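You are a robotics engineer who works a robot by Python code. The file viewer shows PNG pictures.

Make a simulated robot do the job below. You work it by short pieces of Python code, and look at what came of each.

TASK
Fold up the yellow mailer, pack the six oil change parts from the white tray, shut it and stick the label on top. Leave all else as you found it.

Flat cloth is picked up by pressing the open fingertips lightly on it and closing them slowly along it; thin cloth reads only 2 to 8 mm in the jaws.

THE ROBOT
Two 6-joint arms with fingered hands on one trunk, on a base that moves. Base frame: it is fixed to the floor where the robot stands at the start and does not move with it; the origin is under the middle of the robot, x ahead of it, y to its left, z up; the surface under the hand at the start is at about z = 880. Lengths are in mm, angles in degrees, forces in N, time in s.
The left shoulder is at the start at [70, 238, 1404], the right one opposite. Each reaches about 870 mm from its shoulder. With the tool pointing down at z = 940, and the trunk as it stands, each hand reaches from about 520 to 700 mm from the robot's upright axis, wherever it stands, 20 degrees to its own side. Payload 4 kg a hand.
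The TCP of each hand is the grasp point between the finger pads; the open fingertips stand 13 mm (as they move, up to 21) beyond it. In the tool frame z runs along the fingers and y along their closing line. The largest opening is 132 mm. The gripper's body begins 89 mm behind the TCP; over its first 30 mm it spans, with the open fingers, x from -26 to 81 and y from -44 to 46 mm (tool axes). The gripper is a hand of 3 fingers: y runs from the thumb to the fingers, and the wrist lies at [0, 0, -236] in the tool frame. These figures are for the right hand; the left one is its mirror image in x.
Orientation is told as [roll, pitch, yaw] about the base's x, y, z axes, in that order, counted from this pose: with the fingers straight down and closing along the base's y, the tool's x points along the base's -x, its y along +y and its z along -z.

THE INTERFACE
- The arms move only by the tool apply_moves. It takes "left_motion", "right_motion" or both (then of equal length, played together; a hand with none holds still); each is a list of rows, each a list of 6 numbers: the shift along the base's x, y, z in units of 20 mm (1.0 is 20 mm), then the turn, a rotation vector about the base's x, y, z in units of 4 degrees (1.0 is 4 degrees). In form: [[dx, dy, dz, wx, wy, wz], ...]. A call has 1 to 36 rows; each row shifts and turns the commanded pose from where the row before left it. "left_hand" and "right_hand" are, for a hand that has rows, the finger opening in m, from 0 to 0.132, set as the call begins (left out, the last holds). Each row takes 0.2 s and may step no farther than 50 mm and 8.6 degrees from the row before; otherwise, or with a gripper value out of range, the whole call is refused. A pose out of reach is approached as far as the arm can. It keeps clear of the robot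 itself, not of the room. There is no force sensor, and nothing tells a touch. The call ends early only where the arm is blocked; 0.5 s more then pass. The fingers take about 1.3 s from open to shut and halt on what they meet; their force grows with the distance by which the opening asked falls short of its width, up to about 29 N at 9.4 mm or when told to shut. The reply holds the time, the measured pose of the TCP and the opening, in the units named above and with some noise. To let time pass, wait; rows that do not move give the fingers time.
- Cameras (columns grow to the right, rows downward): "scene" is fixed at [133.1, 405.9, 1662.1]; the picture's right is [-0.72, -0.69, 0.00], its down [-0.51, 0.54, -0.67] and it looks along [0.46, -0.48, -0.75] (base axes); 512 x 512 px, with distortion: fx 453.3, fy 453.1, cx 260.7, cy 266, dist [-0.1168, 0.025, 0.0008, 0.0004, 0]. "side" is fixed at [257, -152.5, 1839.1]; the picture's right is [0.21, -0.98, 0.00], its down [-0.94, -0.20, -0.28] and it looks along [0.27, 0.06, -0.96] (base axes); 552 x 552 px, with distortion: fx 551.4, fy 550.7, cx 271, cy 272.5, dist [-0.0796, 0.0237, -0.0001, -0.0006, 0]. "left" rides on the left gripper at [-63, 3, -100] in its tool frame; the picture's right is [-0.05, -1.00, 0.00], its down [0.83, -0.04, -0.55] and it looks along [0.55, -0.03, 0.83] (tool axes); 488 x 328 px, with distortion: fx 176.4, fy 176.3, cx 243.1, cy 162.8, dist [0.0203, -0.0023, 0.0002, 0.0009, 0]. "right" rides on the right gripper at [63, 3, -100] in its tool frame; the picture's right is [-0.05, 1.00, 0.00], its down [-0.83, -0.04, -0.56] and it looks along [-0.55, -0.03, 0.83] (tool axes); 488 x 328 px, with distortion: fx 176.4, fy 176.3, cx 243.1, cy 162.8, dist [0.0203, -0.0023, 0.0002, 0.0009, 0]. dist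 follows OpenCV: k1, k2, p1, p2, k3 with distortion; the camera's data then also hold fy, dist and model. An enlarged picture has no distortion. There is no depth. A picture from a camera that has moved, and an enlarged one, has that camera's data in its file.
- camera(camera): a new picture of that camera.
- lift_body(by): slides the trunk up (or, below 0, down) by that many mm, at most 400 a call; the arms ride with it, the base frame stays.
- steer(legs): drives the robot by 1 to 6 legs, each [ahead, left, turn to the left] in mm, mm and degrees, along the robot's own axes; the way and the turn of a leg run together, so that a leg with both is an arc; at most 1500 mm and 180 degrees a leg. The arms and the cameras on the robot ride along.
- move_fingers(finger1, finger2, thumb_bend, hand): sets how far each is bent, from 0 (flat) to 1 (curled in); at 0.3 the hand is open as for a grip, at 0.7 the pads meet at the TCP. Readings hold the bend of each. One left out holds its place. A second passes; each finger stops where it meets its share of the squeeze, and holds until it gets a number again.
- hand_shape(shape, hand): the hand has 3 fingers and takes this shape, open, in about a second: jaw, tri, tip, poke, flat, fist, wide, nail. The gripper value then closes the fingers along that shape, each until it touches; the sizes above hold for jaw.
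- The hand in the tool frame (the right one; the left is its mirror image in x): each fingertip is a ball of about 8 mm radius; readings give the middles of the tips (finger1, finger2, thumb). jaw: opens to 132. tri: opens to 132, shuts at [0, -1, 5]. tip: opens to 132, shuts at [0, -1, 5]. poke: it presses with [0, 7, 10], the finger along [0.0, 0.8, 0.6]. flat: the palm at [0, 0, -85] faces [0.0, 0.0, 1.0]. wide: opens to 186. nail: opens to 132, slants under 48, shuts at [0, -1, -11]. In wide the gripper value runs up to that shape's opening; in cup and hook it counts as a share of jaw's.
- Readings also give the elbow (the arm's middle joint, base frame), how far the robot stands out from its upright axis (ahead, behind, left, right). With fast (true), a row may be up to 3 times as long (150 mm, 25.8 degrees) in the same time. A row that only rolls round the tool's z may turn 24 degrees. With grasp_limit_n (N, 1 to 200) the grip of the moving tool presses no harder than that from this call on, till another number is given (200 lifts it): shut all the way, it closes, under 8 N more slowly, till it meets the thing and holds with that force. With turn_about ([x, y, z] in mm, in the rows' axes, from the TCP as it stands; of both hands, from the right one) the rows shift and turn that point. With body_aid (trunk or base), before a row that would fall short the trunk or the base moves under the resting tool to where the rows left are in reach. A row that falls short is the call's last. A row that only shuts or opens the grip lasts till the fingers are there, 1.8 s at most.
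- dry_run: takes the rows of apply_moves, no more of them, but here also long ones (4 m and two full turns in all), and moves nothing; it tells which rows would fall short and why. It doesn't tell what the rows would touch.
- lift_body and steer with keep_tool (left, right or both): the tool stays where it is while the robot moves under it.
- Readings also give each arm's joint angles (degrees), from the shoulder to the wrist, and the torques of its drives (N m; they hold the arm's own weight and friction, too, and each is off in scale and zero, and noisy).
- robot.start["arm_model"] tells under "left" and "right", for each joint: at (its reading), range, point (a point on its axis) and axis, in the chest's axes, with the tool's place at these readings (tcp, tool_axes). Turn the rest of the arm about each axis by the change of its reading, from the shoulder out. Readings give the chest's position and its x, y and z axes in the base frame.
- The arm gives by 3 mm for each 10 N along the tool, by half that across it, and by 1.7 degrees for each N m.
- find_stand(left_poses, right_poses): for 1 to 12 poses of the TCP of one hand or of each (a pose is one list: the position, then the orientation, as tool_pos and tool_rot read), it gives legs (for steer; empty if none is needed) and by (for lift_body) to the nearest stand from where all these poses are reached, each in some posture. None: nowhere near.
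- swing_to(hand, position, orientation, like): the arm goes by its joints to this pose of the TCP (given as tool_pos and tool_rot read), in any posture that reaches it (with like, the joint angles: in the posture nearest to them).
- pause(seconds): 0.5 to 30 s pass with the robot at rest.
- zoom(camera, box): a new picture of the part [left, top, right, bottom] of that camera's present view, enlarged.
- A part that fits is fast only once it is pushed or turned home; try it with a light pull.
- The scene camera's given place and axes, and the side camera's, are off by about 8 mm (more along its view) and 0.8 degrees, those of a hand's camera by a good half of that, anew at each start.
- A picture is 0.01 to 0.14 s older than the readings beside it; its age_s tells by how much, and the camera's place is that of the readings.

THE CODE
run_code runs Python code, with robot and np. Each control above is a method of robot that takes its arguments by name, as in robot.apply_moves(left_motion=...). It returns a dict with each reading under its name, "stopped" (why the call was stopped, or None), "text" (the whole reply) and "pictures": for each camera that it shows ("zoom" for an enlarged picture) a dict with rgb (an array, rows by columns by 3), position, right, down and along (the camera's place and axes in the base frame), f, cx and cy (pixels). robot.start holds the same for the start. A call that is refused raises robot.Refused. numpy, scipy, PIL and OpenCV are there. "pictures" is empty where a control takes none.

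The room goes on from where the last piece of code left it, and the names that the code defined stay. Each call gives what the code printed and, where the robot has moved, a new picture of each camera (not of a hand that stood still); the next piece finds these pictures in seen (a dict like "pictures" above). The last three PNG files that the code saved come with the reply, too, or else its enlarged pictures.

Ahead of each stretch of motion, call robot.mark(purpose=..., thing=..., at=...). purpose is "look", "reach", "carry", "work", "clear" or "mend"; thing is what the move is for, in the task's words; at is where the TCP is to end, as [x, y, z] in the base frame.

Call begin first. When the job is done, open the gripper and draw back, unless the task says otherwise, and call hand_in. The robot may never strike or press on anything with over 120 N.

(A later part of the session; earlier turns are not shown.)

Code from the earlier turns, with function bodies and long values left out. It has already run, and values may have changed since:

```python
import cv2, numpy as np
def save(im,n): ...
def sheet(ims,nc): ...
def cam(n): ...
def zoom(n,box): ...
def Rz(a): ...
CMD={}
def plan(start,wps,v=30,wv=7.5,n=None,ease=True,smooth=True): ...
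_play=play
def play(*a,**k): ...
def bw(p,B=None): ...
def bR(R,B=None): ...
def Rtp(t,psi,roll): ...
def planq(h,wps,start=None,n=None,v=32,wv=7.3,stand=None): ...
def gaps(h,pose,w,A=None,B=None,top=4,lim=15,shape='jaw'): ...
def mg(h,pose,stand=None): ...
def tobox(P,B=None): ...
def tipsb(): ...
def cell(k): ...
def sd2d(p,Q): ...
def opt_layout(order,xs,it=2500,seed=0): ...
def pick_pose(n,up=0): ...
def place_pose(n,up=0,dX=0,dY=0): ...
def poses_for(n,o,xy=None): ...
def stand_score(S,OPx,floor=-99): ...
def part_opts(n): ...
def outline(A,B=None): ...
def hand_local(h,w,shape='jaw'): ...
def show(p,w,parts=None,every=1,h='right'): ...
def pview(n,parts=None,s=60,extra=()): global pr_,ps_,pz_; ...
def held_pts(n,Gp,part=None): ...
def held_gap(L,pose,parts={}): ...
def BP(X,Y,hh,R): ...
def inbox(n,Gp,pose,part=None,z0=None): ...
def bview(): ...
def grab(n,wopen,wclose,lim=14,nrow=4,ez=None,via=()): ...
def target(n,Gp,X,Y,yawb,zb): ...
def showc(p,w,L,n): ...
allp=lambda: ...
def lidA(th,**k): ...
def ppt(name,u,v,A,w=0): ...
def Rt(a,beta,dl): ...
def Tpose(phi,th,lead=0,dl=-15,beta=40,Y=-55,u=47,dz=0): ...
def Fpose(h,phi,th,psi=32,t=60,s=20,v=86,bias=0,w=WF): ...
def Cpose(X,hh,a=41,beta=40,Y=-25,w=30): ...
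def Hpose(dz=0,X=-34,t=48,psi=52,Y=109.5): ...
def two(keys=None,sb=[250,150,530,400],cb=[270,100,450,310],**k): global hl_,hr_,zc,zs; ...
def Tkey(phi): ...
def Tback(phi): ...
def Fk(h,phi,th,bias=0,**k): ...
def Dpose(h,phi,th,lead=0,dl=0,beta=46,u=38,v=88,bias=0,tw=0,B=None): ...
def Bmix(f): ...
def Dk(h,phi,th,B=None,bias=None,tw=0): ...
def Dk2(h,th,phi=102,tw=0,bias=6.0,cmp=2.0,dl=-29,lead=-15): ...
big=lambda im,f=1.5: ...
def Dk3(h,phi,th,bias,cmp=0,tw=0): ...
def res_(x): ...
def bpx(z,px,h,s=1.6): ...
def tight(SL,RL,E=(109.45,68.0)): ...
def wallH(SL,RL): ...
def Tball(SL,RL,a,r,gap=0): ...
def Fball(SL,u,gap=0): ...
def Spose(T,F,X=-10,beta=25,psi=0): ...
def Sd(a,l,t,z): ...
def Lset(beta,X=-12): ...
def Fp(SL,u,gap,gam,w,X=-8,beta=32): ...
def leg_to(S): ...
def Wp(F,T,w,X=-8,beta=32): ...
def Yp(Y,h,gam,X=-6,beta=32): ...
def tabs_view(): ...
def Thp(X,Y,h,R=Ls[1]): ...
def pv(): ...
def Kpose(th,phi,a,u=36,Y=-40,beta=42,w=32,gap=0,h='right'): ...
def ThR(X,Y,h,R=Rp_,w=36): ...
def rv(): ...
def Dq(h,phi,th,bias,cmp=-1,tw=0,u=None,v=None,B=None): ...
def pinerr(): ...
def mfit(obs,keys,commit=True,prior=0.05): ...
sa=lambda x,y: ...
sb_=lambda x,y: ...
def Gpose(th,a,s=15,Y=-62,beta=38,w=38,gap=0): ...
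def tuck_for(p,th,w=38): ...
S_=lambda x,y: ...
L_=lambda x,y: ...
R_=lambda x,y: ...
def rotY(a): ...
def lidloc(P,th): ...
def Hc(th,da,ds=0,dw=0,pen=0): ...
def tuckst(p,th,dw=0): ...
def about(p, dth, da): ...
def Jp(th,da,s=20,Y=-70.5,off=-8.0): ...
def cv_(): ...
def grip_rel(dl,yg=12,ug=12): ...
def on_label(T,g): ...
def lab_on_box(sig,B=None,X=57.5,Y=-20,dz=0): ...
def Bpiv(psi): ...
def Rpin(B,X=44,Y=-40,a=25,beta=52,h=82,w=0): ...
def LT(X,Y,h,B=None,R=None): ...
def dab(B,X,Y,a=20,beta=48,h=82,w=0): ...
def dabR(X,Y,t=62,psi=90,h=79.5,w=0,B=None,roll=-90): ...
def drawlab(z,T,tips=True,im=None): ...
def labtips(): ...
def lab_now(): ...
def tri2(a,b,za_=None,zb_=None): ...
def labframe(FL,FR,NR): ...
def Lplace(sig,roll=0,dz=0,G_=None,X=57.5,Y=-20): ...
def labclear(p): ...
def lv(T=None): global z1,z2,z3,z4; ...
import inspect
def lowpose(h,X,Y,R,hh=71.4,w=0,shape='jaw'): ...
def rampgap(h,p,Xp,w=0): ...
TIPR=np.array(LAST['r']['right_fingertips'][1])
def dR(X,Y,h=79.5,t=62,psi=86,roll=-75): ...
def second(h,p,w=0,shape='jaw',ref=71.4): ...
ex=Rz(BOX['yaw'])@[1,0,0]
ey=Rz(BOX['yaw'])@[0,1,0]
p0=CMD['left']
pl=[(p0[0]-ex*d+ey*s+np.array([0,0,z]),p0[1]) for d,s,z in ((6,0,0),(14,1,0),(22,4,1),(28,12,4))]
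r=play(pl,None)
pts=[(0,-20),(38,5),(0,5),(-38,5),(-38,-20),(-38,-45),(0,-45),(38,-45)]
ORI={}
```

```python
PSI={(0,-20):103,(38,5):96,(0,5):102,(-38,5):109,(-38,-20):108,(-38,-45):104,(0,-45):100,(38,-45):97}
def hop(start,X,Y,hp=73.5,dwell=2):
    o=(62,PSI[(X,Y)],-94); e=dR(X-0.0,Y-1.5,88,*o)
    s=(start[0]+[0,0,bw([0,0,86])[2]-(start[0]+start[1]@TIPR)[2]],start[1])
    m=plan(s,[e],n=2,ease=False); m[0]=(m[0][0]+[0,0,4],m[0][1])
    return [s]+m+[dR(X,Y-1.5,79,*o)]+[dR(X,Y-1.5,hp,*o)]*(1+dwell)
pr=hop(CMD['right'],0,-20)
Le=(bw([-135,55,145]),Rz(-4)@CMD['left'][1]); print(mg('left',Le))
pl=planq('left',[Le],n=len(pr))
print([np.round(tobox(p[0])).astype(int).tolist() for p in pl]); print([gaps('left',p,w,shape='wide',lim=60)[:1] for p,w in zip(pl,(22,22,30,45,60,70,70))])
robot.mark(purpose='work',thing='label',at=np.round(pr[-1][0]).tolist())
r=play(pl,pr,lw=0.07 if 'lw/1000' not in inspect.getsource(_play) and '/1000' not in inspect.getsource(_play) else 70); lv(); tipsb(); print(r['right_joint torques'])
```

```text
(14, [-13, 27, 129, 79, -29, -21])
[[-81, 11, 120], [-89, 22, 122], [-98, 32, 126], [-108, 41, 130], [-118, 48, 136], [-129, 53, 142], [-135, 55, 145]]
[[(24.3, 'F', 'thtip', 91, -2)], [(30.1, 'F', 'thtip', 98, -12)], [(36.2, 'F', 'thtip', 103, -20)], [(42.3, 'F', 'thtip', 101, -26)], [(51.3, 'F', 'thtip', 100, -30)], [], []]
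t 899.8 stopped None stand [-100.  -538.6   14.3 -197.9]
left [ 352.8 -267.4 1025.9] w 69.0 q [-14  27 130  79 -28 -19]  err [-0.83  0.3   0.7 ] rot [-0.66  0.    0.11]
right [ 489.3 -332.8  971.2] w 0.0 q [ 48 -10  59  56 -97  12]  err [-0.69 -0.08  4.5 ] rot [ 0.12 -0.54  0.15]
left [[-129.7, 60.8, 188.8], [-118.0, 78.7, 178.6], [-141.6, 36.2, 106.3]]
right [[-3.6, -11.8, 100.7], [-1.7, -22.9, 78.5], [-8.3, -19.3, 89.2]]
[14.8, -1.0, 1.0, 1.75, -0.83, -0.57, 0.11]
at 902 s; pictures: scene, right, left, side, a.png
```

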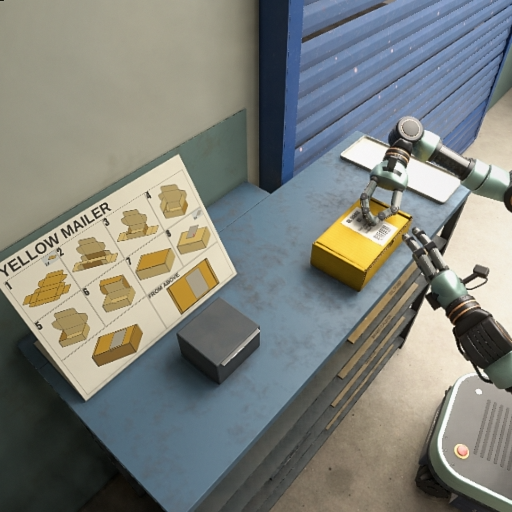

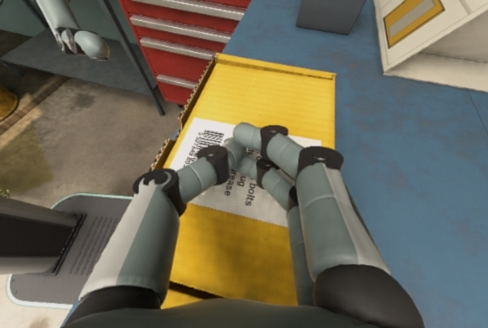

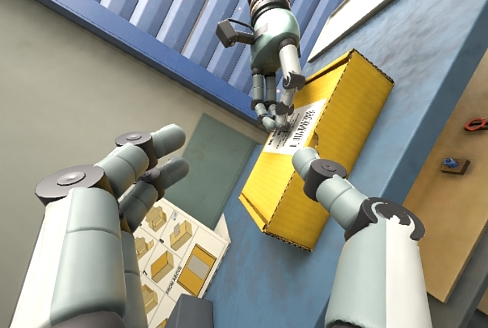

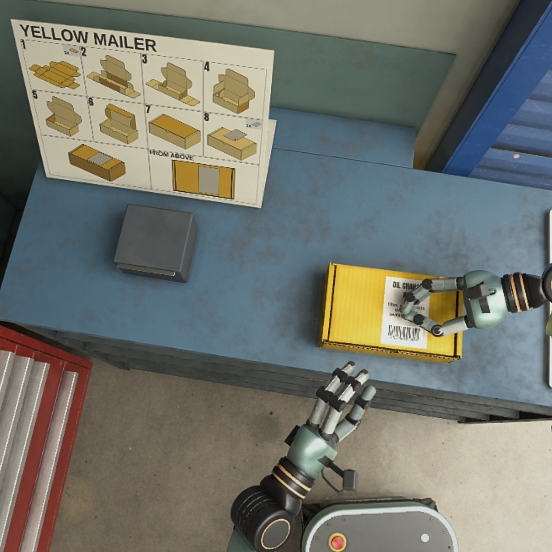

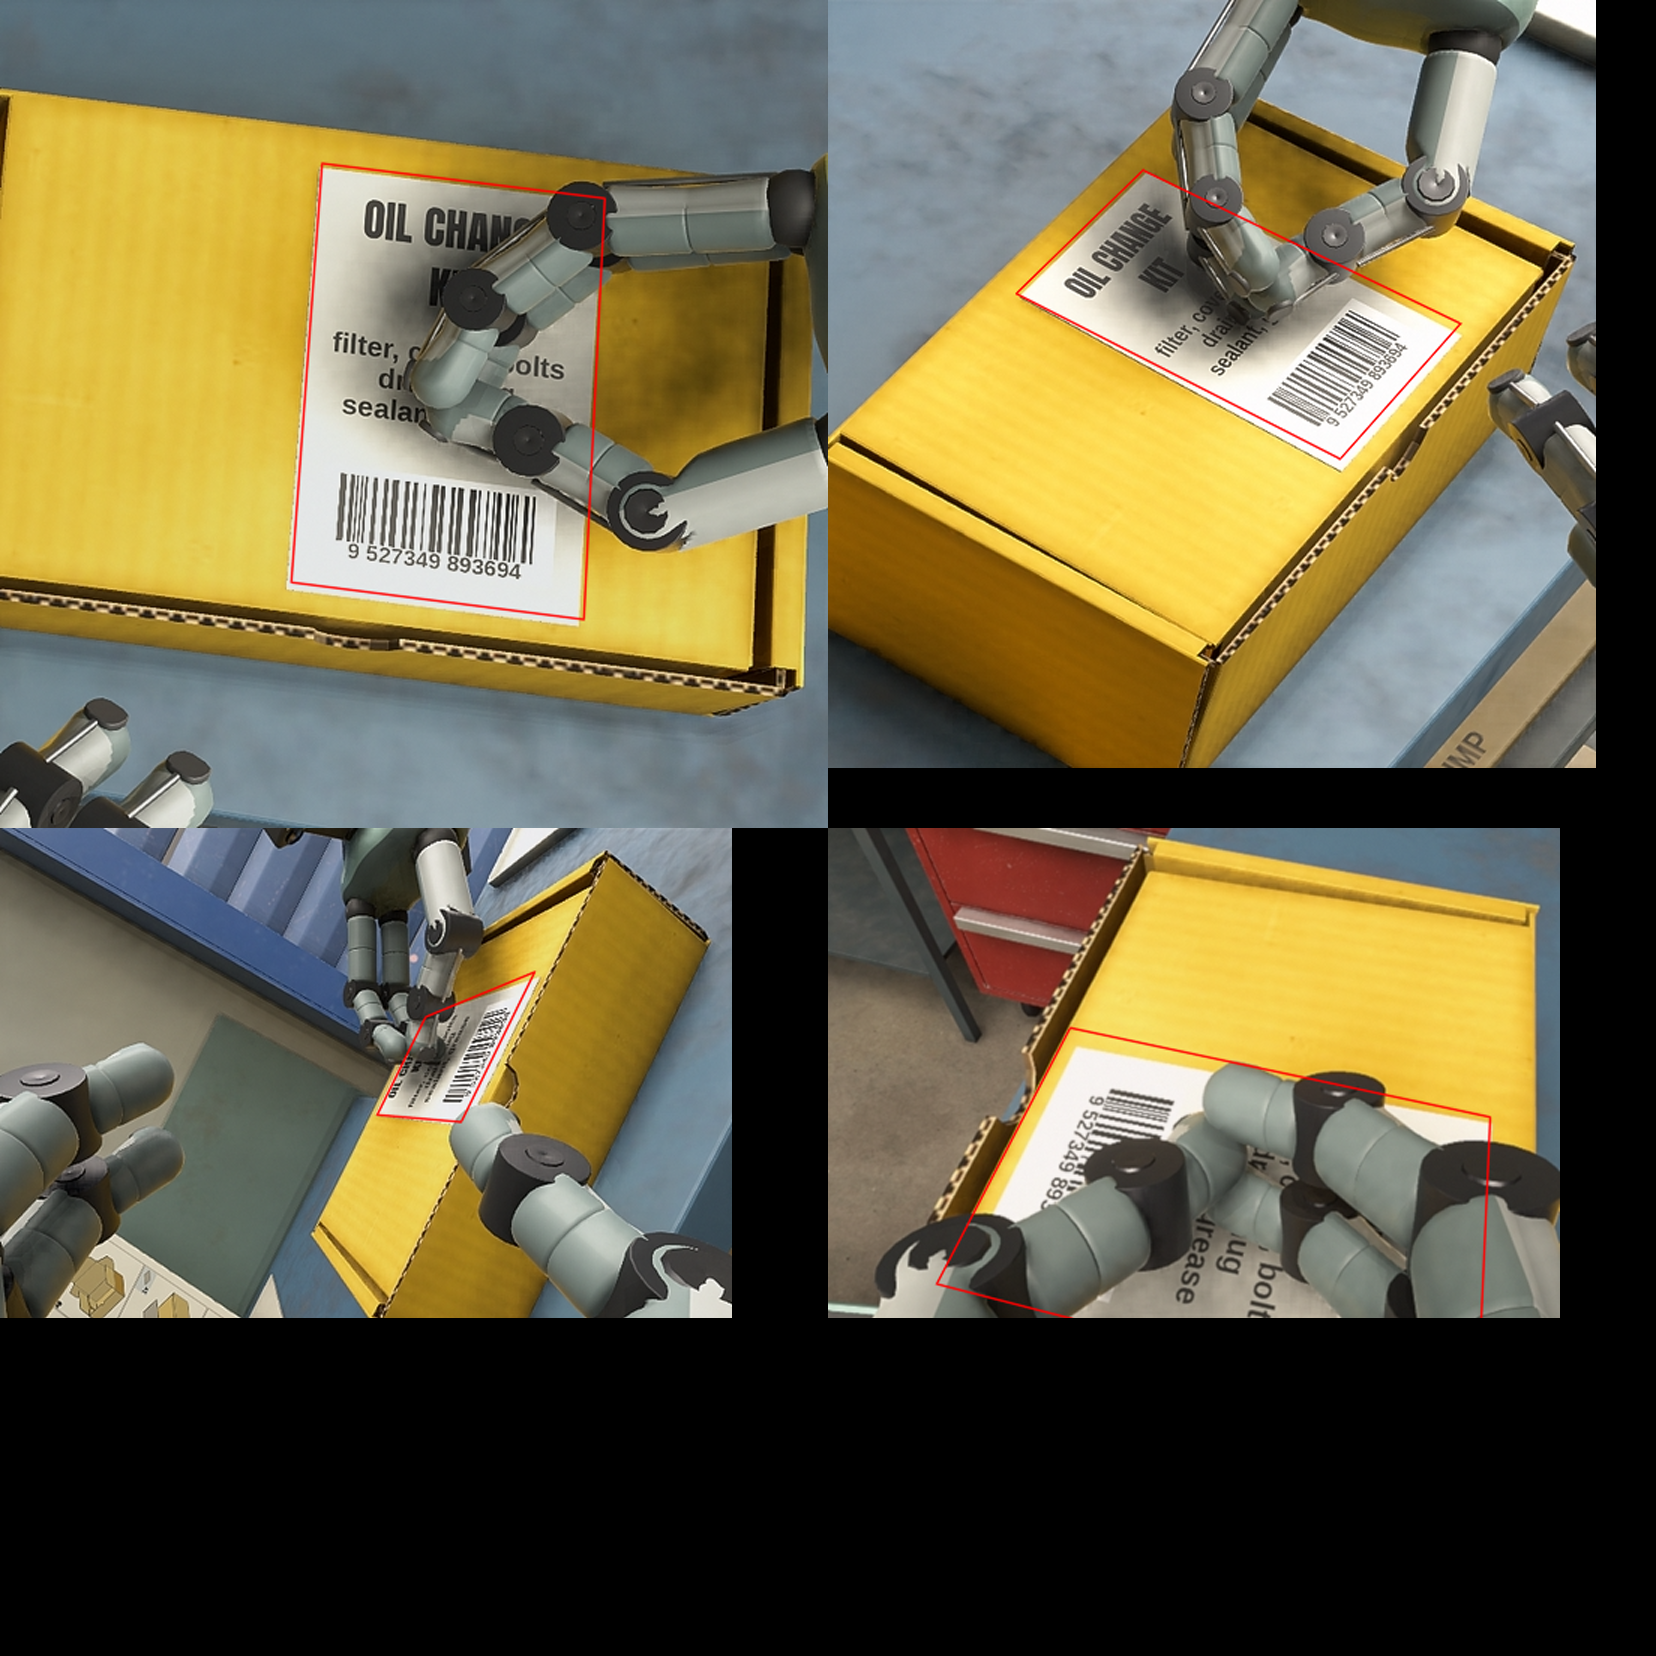

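```python
HP={38:73.5,0:72.5,-38:71.0}
pr=[]; s=CMD['right']
for X,Y in ((38,5),(0,5),(-38,5),(-38,-20)):
    pr+=hop(s,X,Y,HP[X]); s=pr[-1]
print(len(pr),min(mg('right',p)[0] for p in pr))
robot.mark(purpose='work',thing='label',at=np.round(pr[-1][0]).tolist())
r=play(None,pr); lv(); tipsb(); print(r['right_joint torques'])
```

```text
28 8
t 908.9 stopped None stand [-100.  -538.6   14.3 -197.8]
left [ 352.3 -268.  1027.3] w 69.0 q [-14  28 130  79 -28 -19]  err [-1.33 -0.3   2.1 ] rot [-0.57 -0.05  0.3 ]
right [ 450.3 -333.5  969.7] w 0.0 q [  44  -12   66   56 -102   12]  err [-1.87  2.87  5.5 ] rot [ 0.36 -0.46  0.06]
left [[-130.3, 60.2, 190.2], [-118.7, 78.2, 180.0], [-142.0, 35.7, 107.7]]
right [[-43.4, -9.0, 99.3], [-41.3, -19.8, 77.1], [-47.4, -17.0, 87.7]]
[14.76, 0.36, 0.99, 2.36, -0.84, 0.02, 0.13]
at 911 s; pictures: scene, right, side, a.png
```

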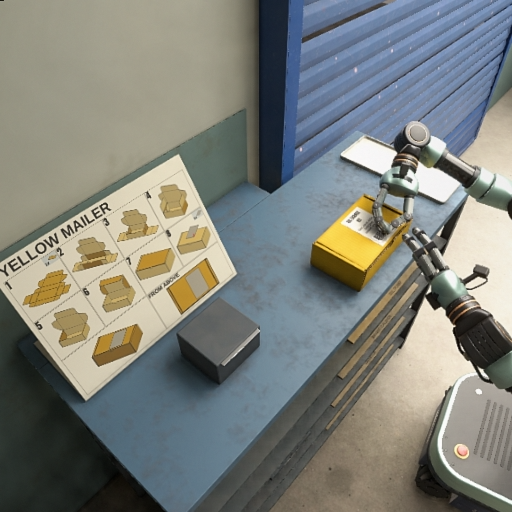

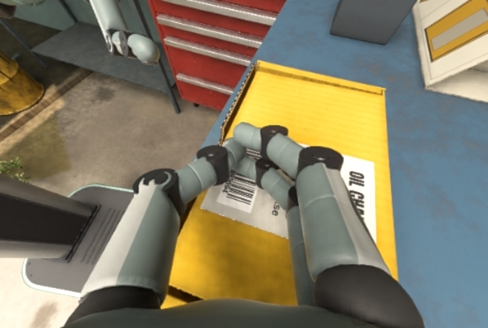

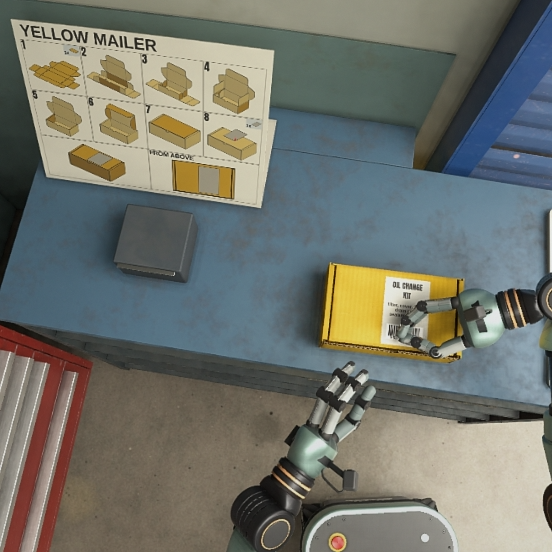

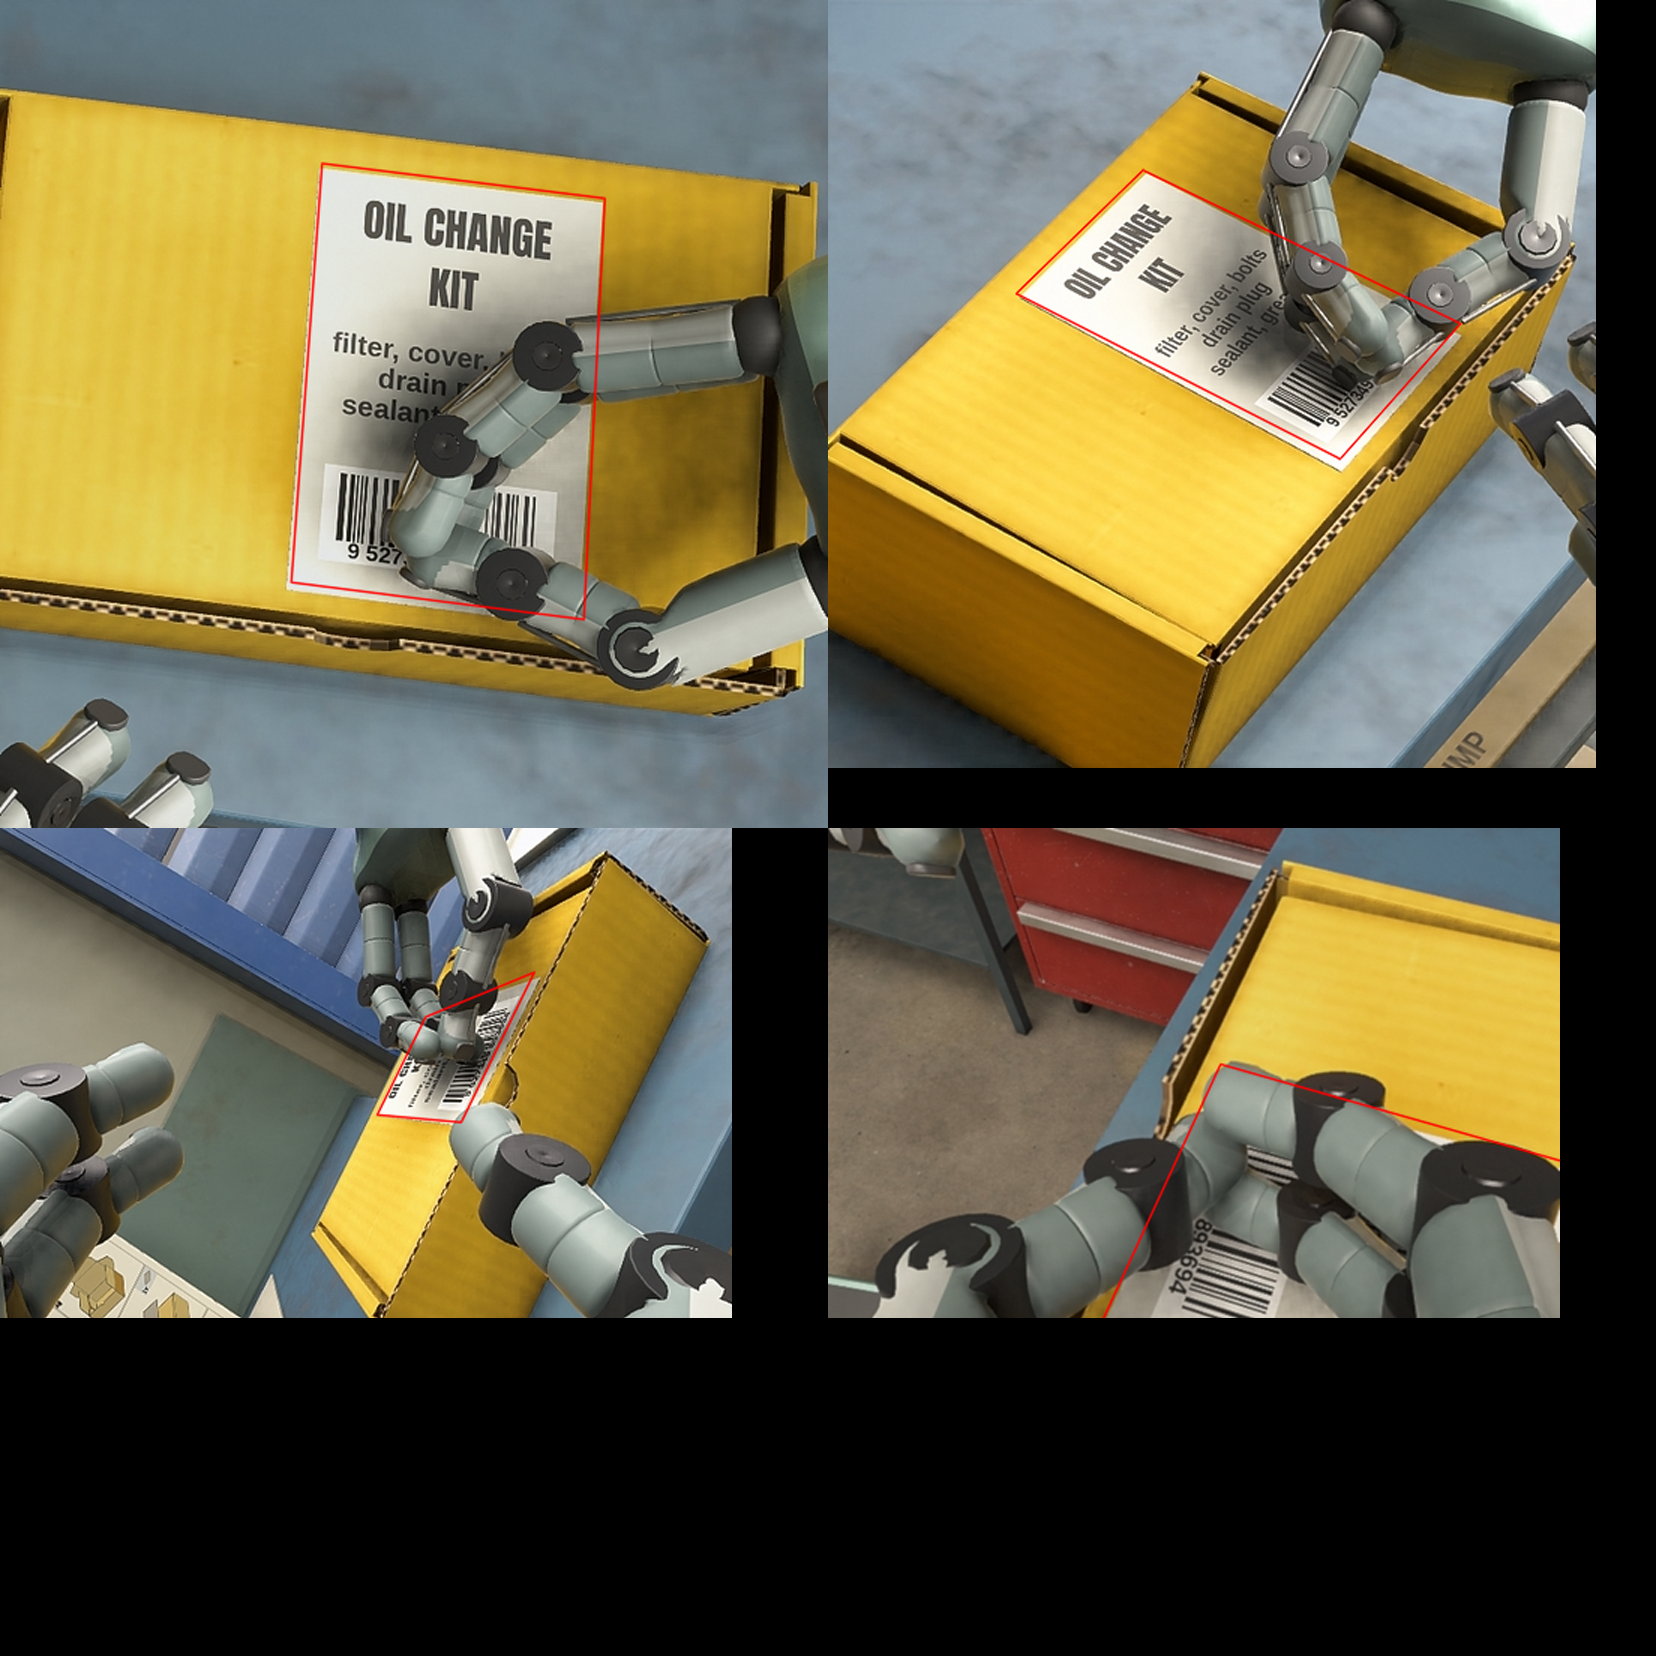

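```python
zA=zoom('side',[365,260,445,360])
pr=[]; s=CMD['right']
for X,Y in ((-38,-45),(0,-45),(38,-45)):
    pr+=hop(s,X,Y,HP[X]); s=pr[-1]
o=(62,97,-94)
pr+=[dR(38,-47,76.5,*o),dR(38,-50,76.5,*o),dR(38,-53,76.5,*o),dR(38,-56,76.5,*o),dR(38,-58,84,*o),dR(36,-64,100,*o)]
print(len(pr),min(mg('right',p)[0] for p in pr))
robot.mark(purpose='work',thing='label',at=np.round(pr[-1][0]).tolist())
r=play(None,pr); tipsb()
zB=zoom('side',[365,260,445,360]); zC=zoom('scene',[335,195,410,260]); zD=zoom('left',[255,90,335,170])
save(sheet([cv2.resize(z['rgb'],None,fx=1.5,fy=1.5,interpolation=cv2.INTER_CUBIC) for z in (zA,zB,zC,zD)],2),'a.png')
```

```text
27 11
t 919.8 stopped None stand [-100.  -538.6   14.2 -198.1]
left [ 353.5 -266.7 1025.6] w 69.0 q [-14  28 130  79 -28 -19]  err [-0.13  1.    0.4 ] rot [-0.57 -0.05  0.3 ]
right [ 528.3 -370.3  993.4] w 0.0 q [ 50  -4  60  59 -96  16]  err [-1.17  1.21  0.2 ] rot [-0.14 -0.02  0.3 ]
left [[-129.0, 61.4, 188.5], [-117.4, 79.4, 178.3], [-140.7, 36.9, 106.0]]
right [[33.1, -52.6, 122.9], [34.5, -62.8, 100.6], [27.6, -59.8, 111.5]]
at 922 s; pictures: scene, right, side, a.png
```

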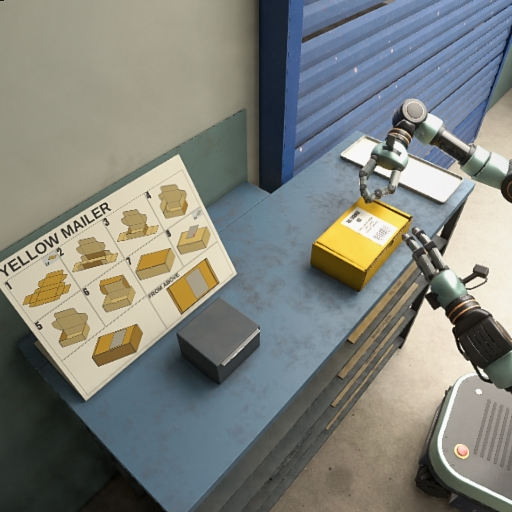

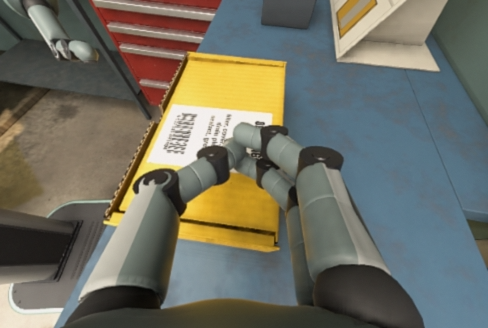

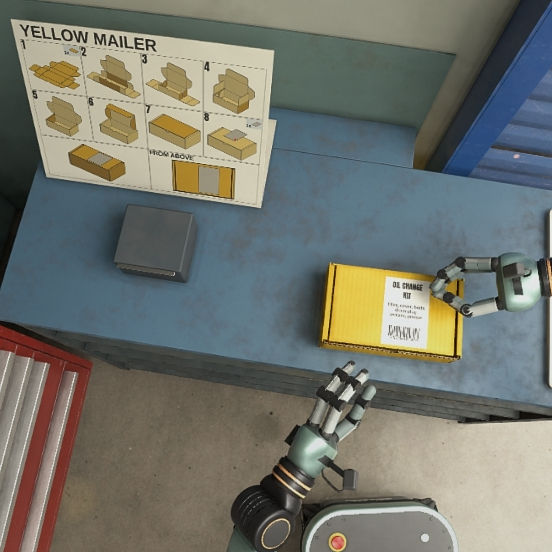

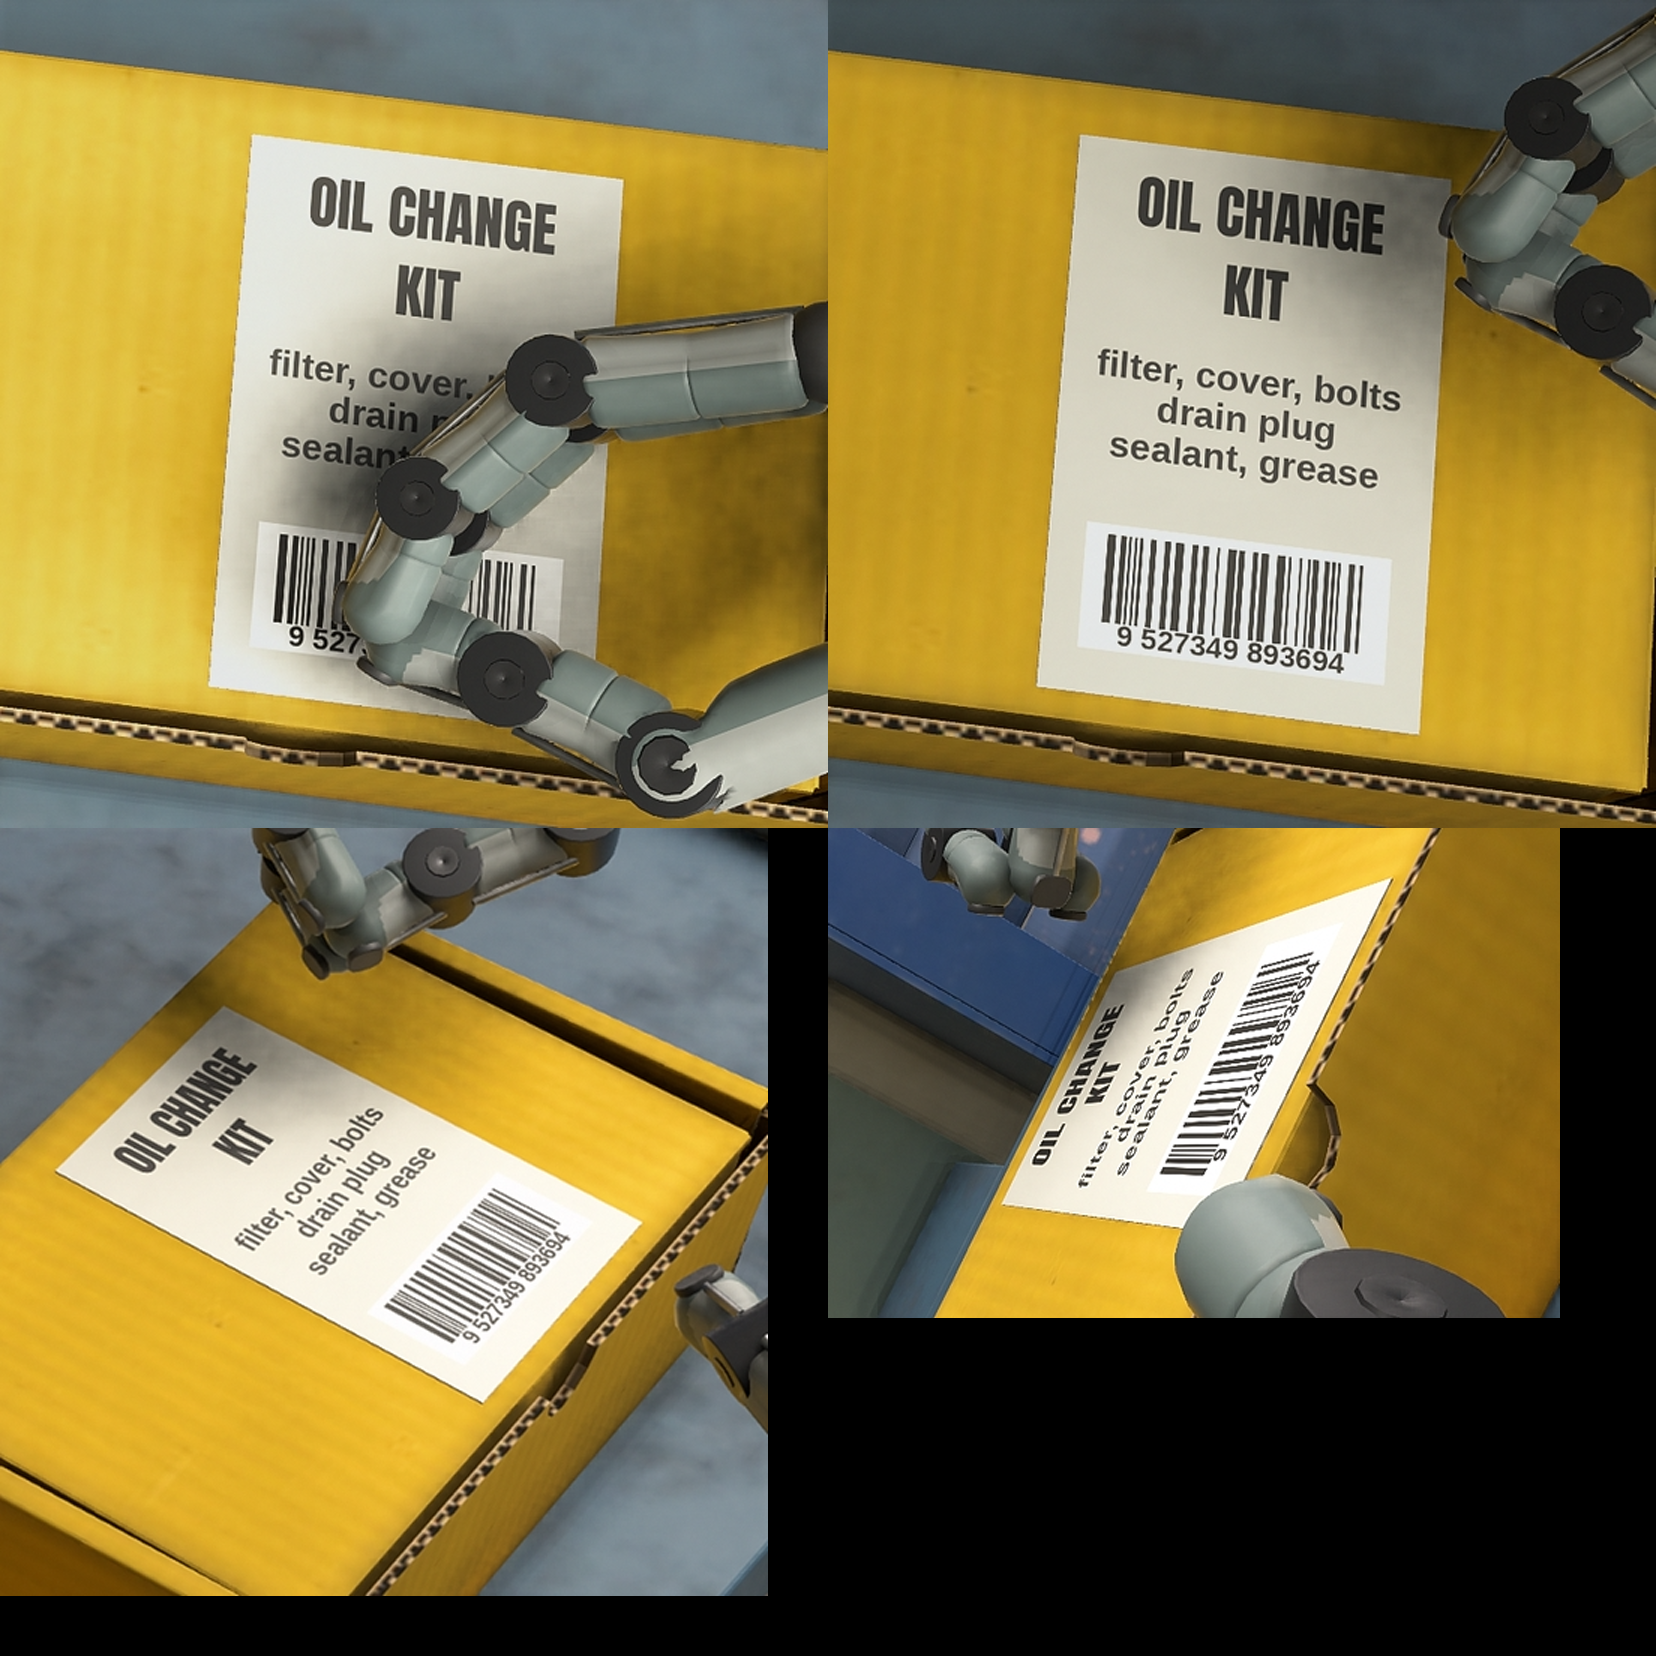

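```python
best=None
for q in ((-40,-200,190),(-60,-210,190),(-20,-200,190),(-80,-220,180)):
    for psi in (85,95,105):
        p=(bw(q),bR(Rtp(66,psi,-94))); m=mg('right',p); print(q,psi,m)
        if m and (best is None or m[0]>best[0]): best=(m[0],p)
Re=best[1]
pr=planq('right',[(CMD['right'][0]+[0,-15,30],CMD['right'][1]),Re])
print(len(pr),[np.round(tobox(p[0])).astype(int).tolist() for p in pr]); print([gaps('right',p,80,lim=60)[:1] for p in pr]); print([mg('right',p)[0] for p in pr])
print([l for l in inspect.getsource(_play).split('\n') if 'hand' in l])
```

```text
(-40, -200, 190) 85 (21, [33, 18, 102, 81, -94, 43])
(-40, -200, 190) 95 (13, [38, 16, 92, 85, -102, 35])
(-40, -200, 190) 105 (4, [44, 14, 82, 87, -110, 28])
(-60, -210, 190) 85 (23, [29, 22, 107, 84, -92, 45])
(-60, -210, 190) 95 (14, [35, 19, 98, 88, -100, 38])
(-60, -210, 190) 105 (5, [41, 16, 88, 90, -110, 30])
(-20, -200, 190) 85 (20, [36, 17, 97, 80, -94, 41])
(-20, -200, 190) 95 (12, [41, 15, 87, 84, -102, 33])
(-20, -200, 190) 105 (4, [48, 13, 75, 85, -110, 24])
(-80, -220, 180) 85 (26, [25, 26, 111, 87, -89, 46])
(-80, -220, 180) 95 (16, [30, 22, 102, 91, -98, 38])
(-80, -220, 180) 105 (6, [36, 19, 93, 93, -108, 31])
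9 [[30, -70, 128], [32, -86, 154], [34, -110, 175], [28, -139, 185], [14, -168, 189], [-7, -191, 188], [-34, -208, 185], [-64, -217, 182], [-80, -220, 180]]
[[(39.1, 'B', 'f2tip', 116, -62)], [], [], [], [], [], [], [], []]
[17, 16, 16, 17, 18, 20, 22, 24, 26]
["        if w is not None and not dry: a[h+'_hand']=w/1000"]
at 922 s; pictures: none, as the robot has not moved
```

```python
Re=(bw([-40,-200,190]),bR(Rtp(66,88,-94)))
pr=plan(CMD['right'],[(CMD['right'][0]+[-3,-15,28],CMD['right'][1]),Re])
print(len(pr),min(mg('right',p)[0] for p in pr))
robot.mark(purpose='clear',thing='mailer',at=np.round(Re[0]).tolist())
r=play(None,pr,rw=90)
robot.pause(seconds=1.0)
zB=zoom('side',[305,235,480,390]); zC=zoom('scene',[300,180,420,300]); zD=zoom('scene',[325,120,485,230]); zE=zoom('side',[140,135,260,215])
save(sheet([cv2.resize(z['rgb'],None,fx=1.5,fy=1.5,interpolation=cv2.INTER_CUBIC) for z in (zB,zC,zD,zE)],2),'a.png')
st=robot.start['pictures']; now={c:cam(c) for c in ('scene','side')}
save(sheet([st['scene']['rgb'],now['scene']['rgb'],st['side']['rgb'],now['side']['rgb']],2),'b.png')
```

```text
8 14
t 924.9 stopped None stand [-100.  -538.6   14.3 -198. ]
left [ 353.9 -266.9 1025.4] w 69.0 q [-14  28 130  79 -28 -19]  err [0.27 0.8  0.2 ] rot [-0.53  0.04  0.16]
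right [ 470.  -512.9 1069.9] w 88.0 q [ 34  17 100  82 -96  41]  err [-0.03  0.77 -0.3 ] rot [-0.14 -0.24  0.4 ]
at 926 s; pictures: scene, right, side, a.png, b.png
```

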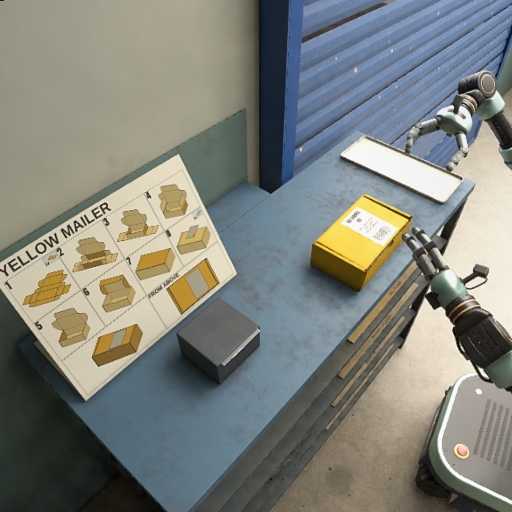

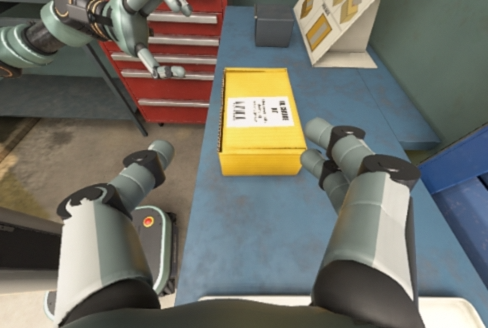

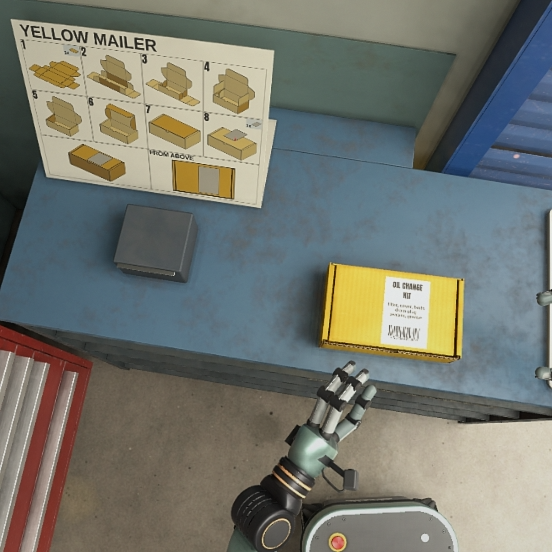

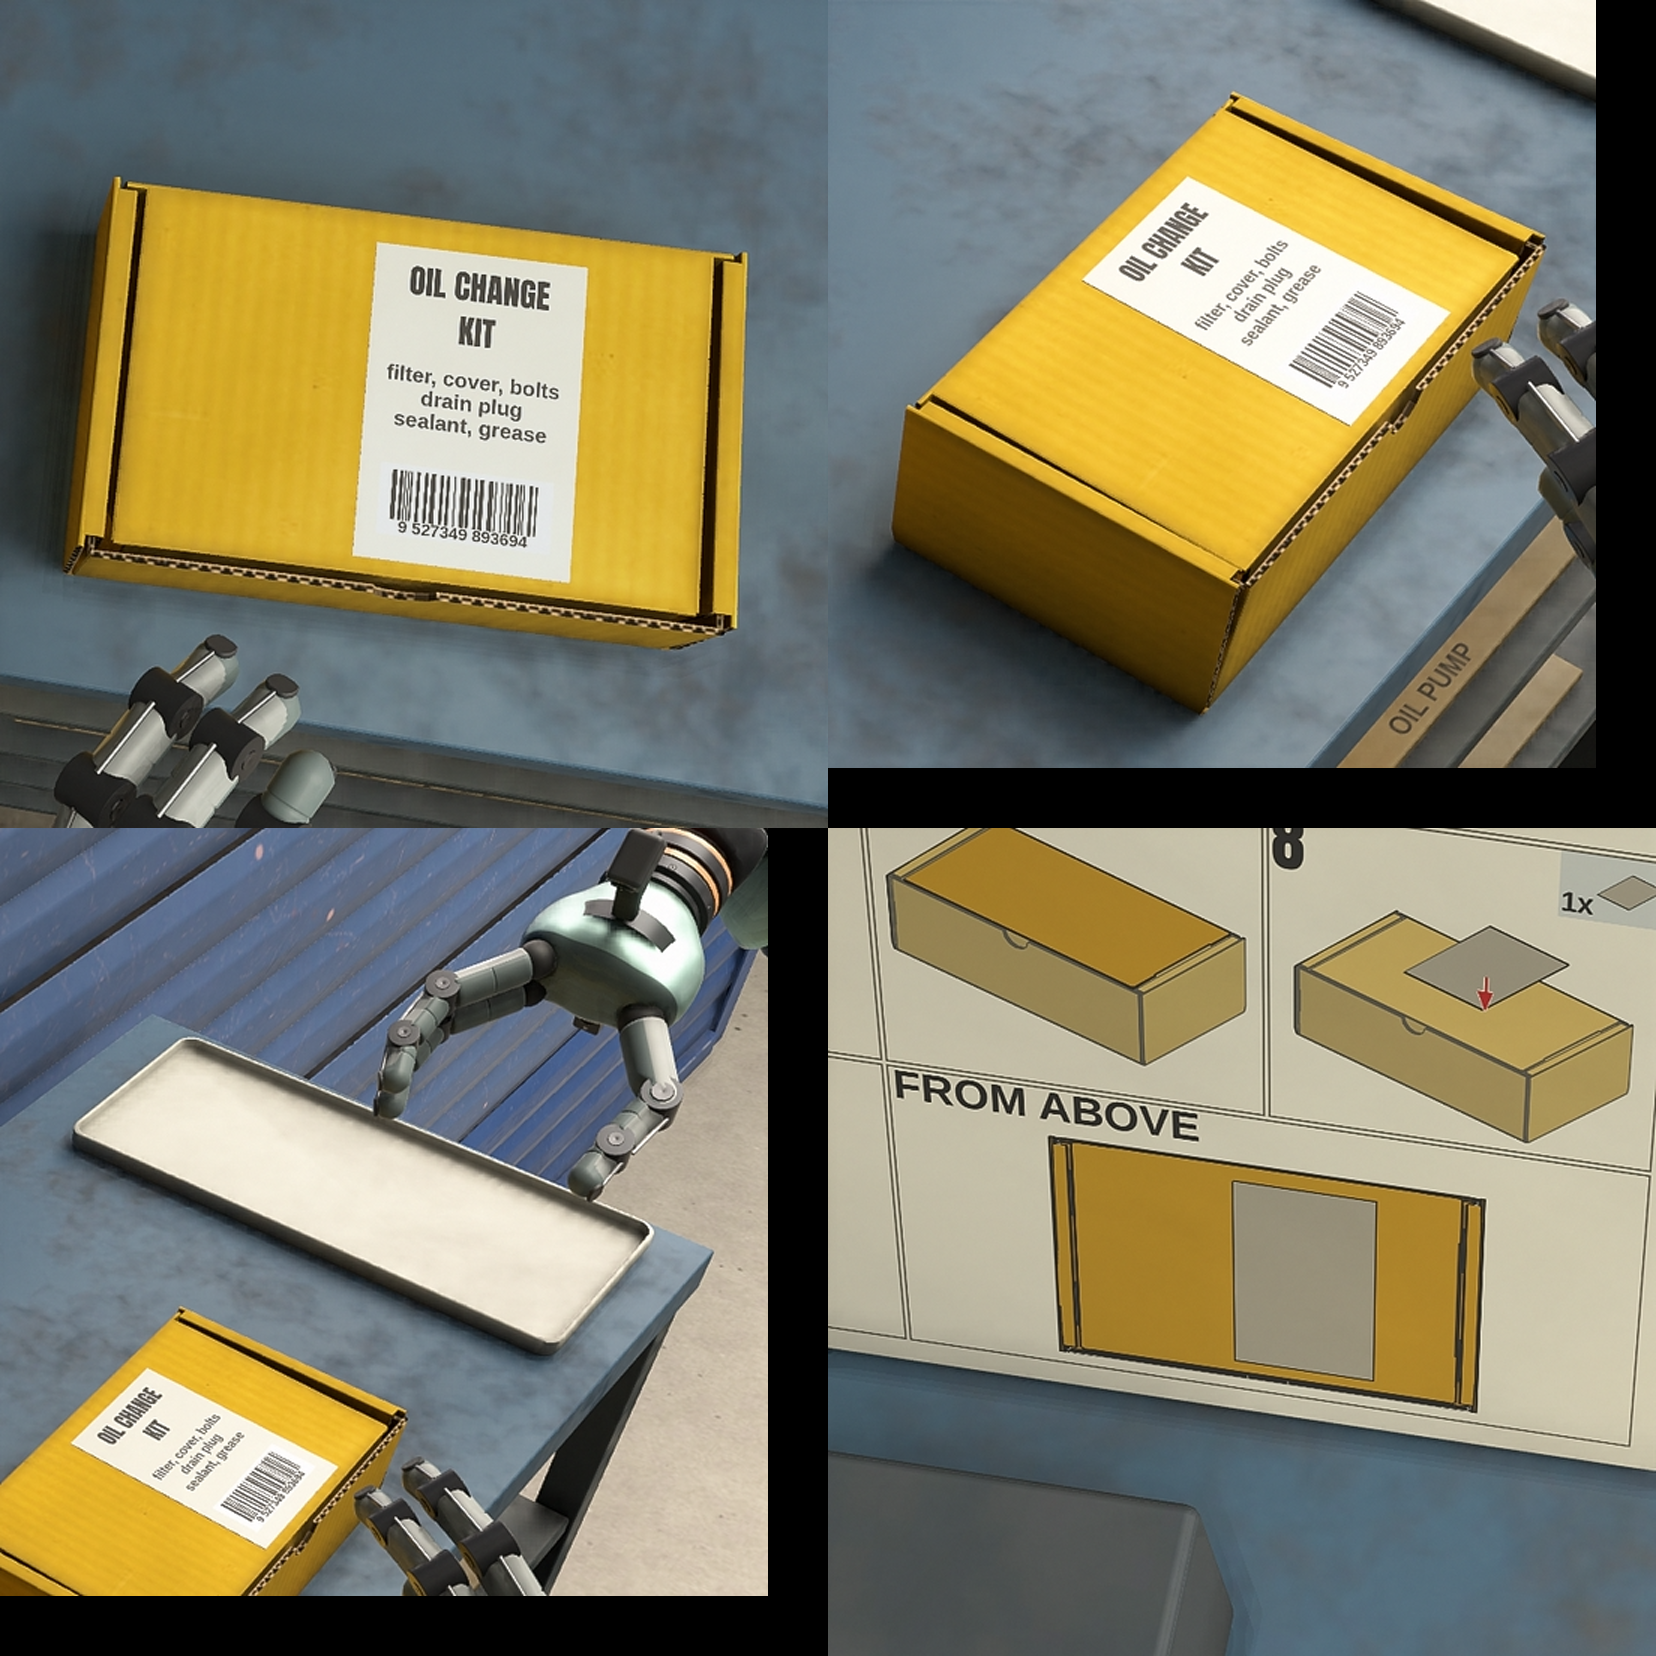

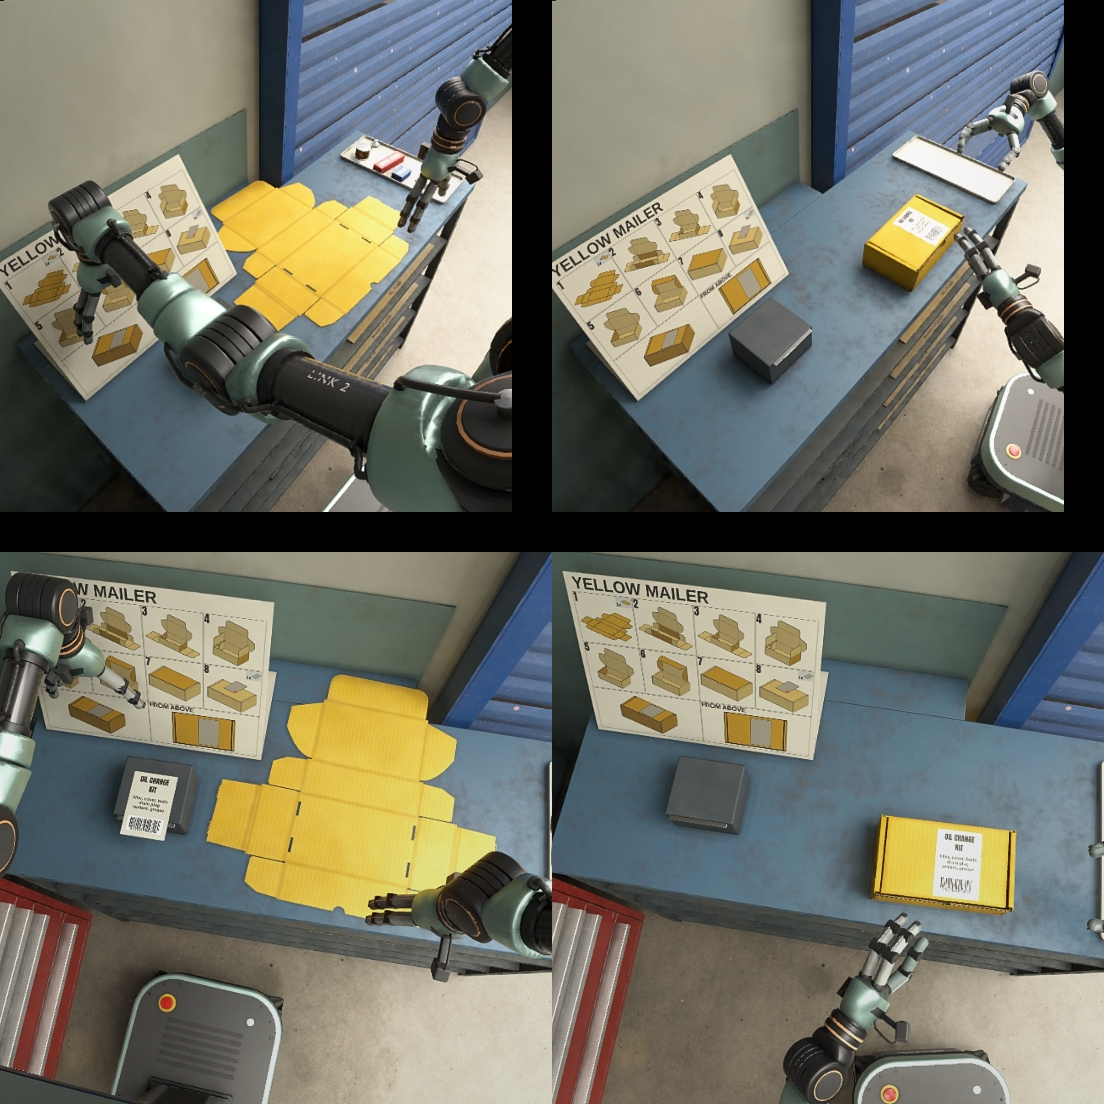

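Request:
hand_in()

```text
Handed in.
```

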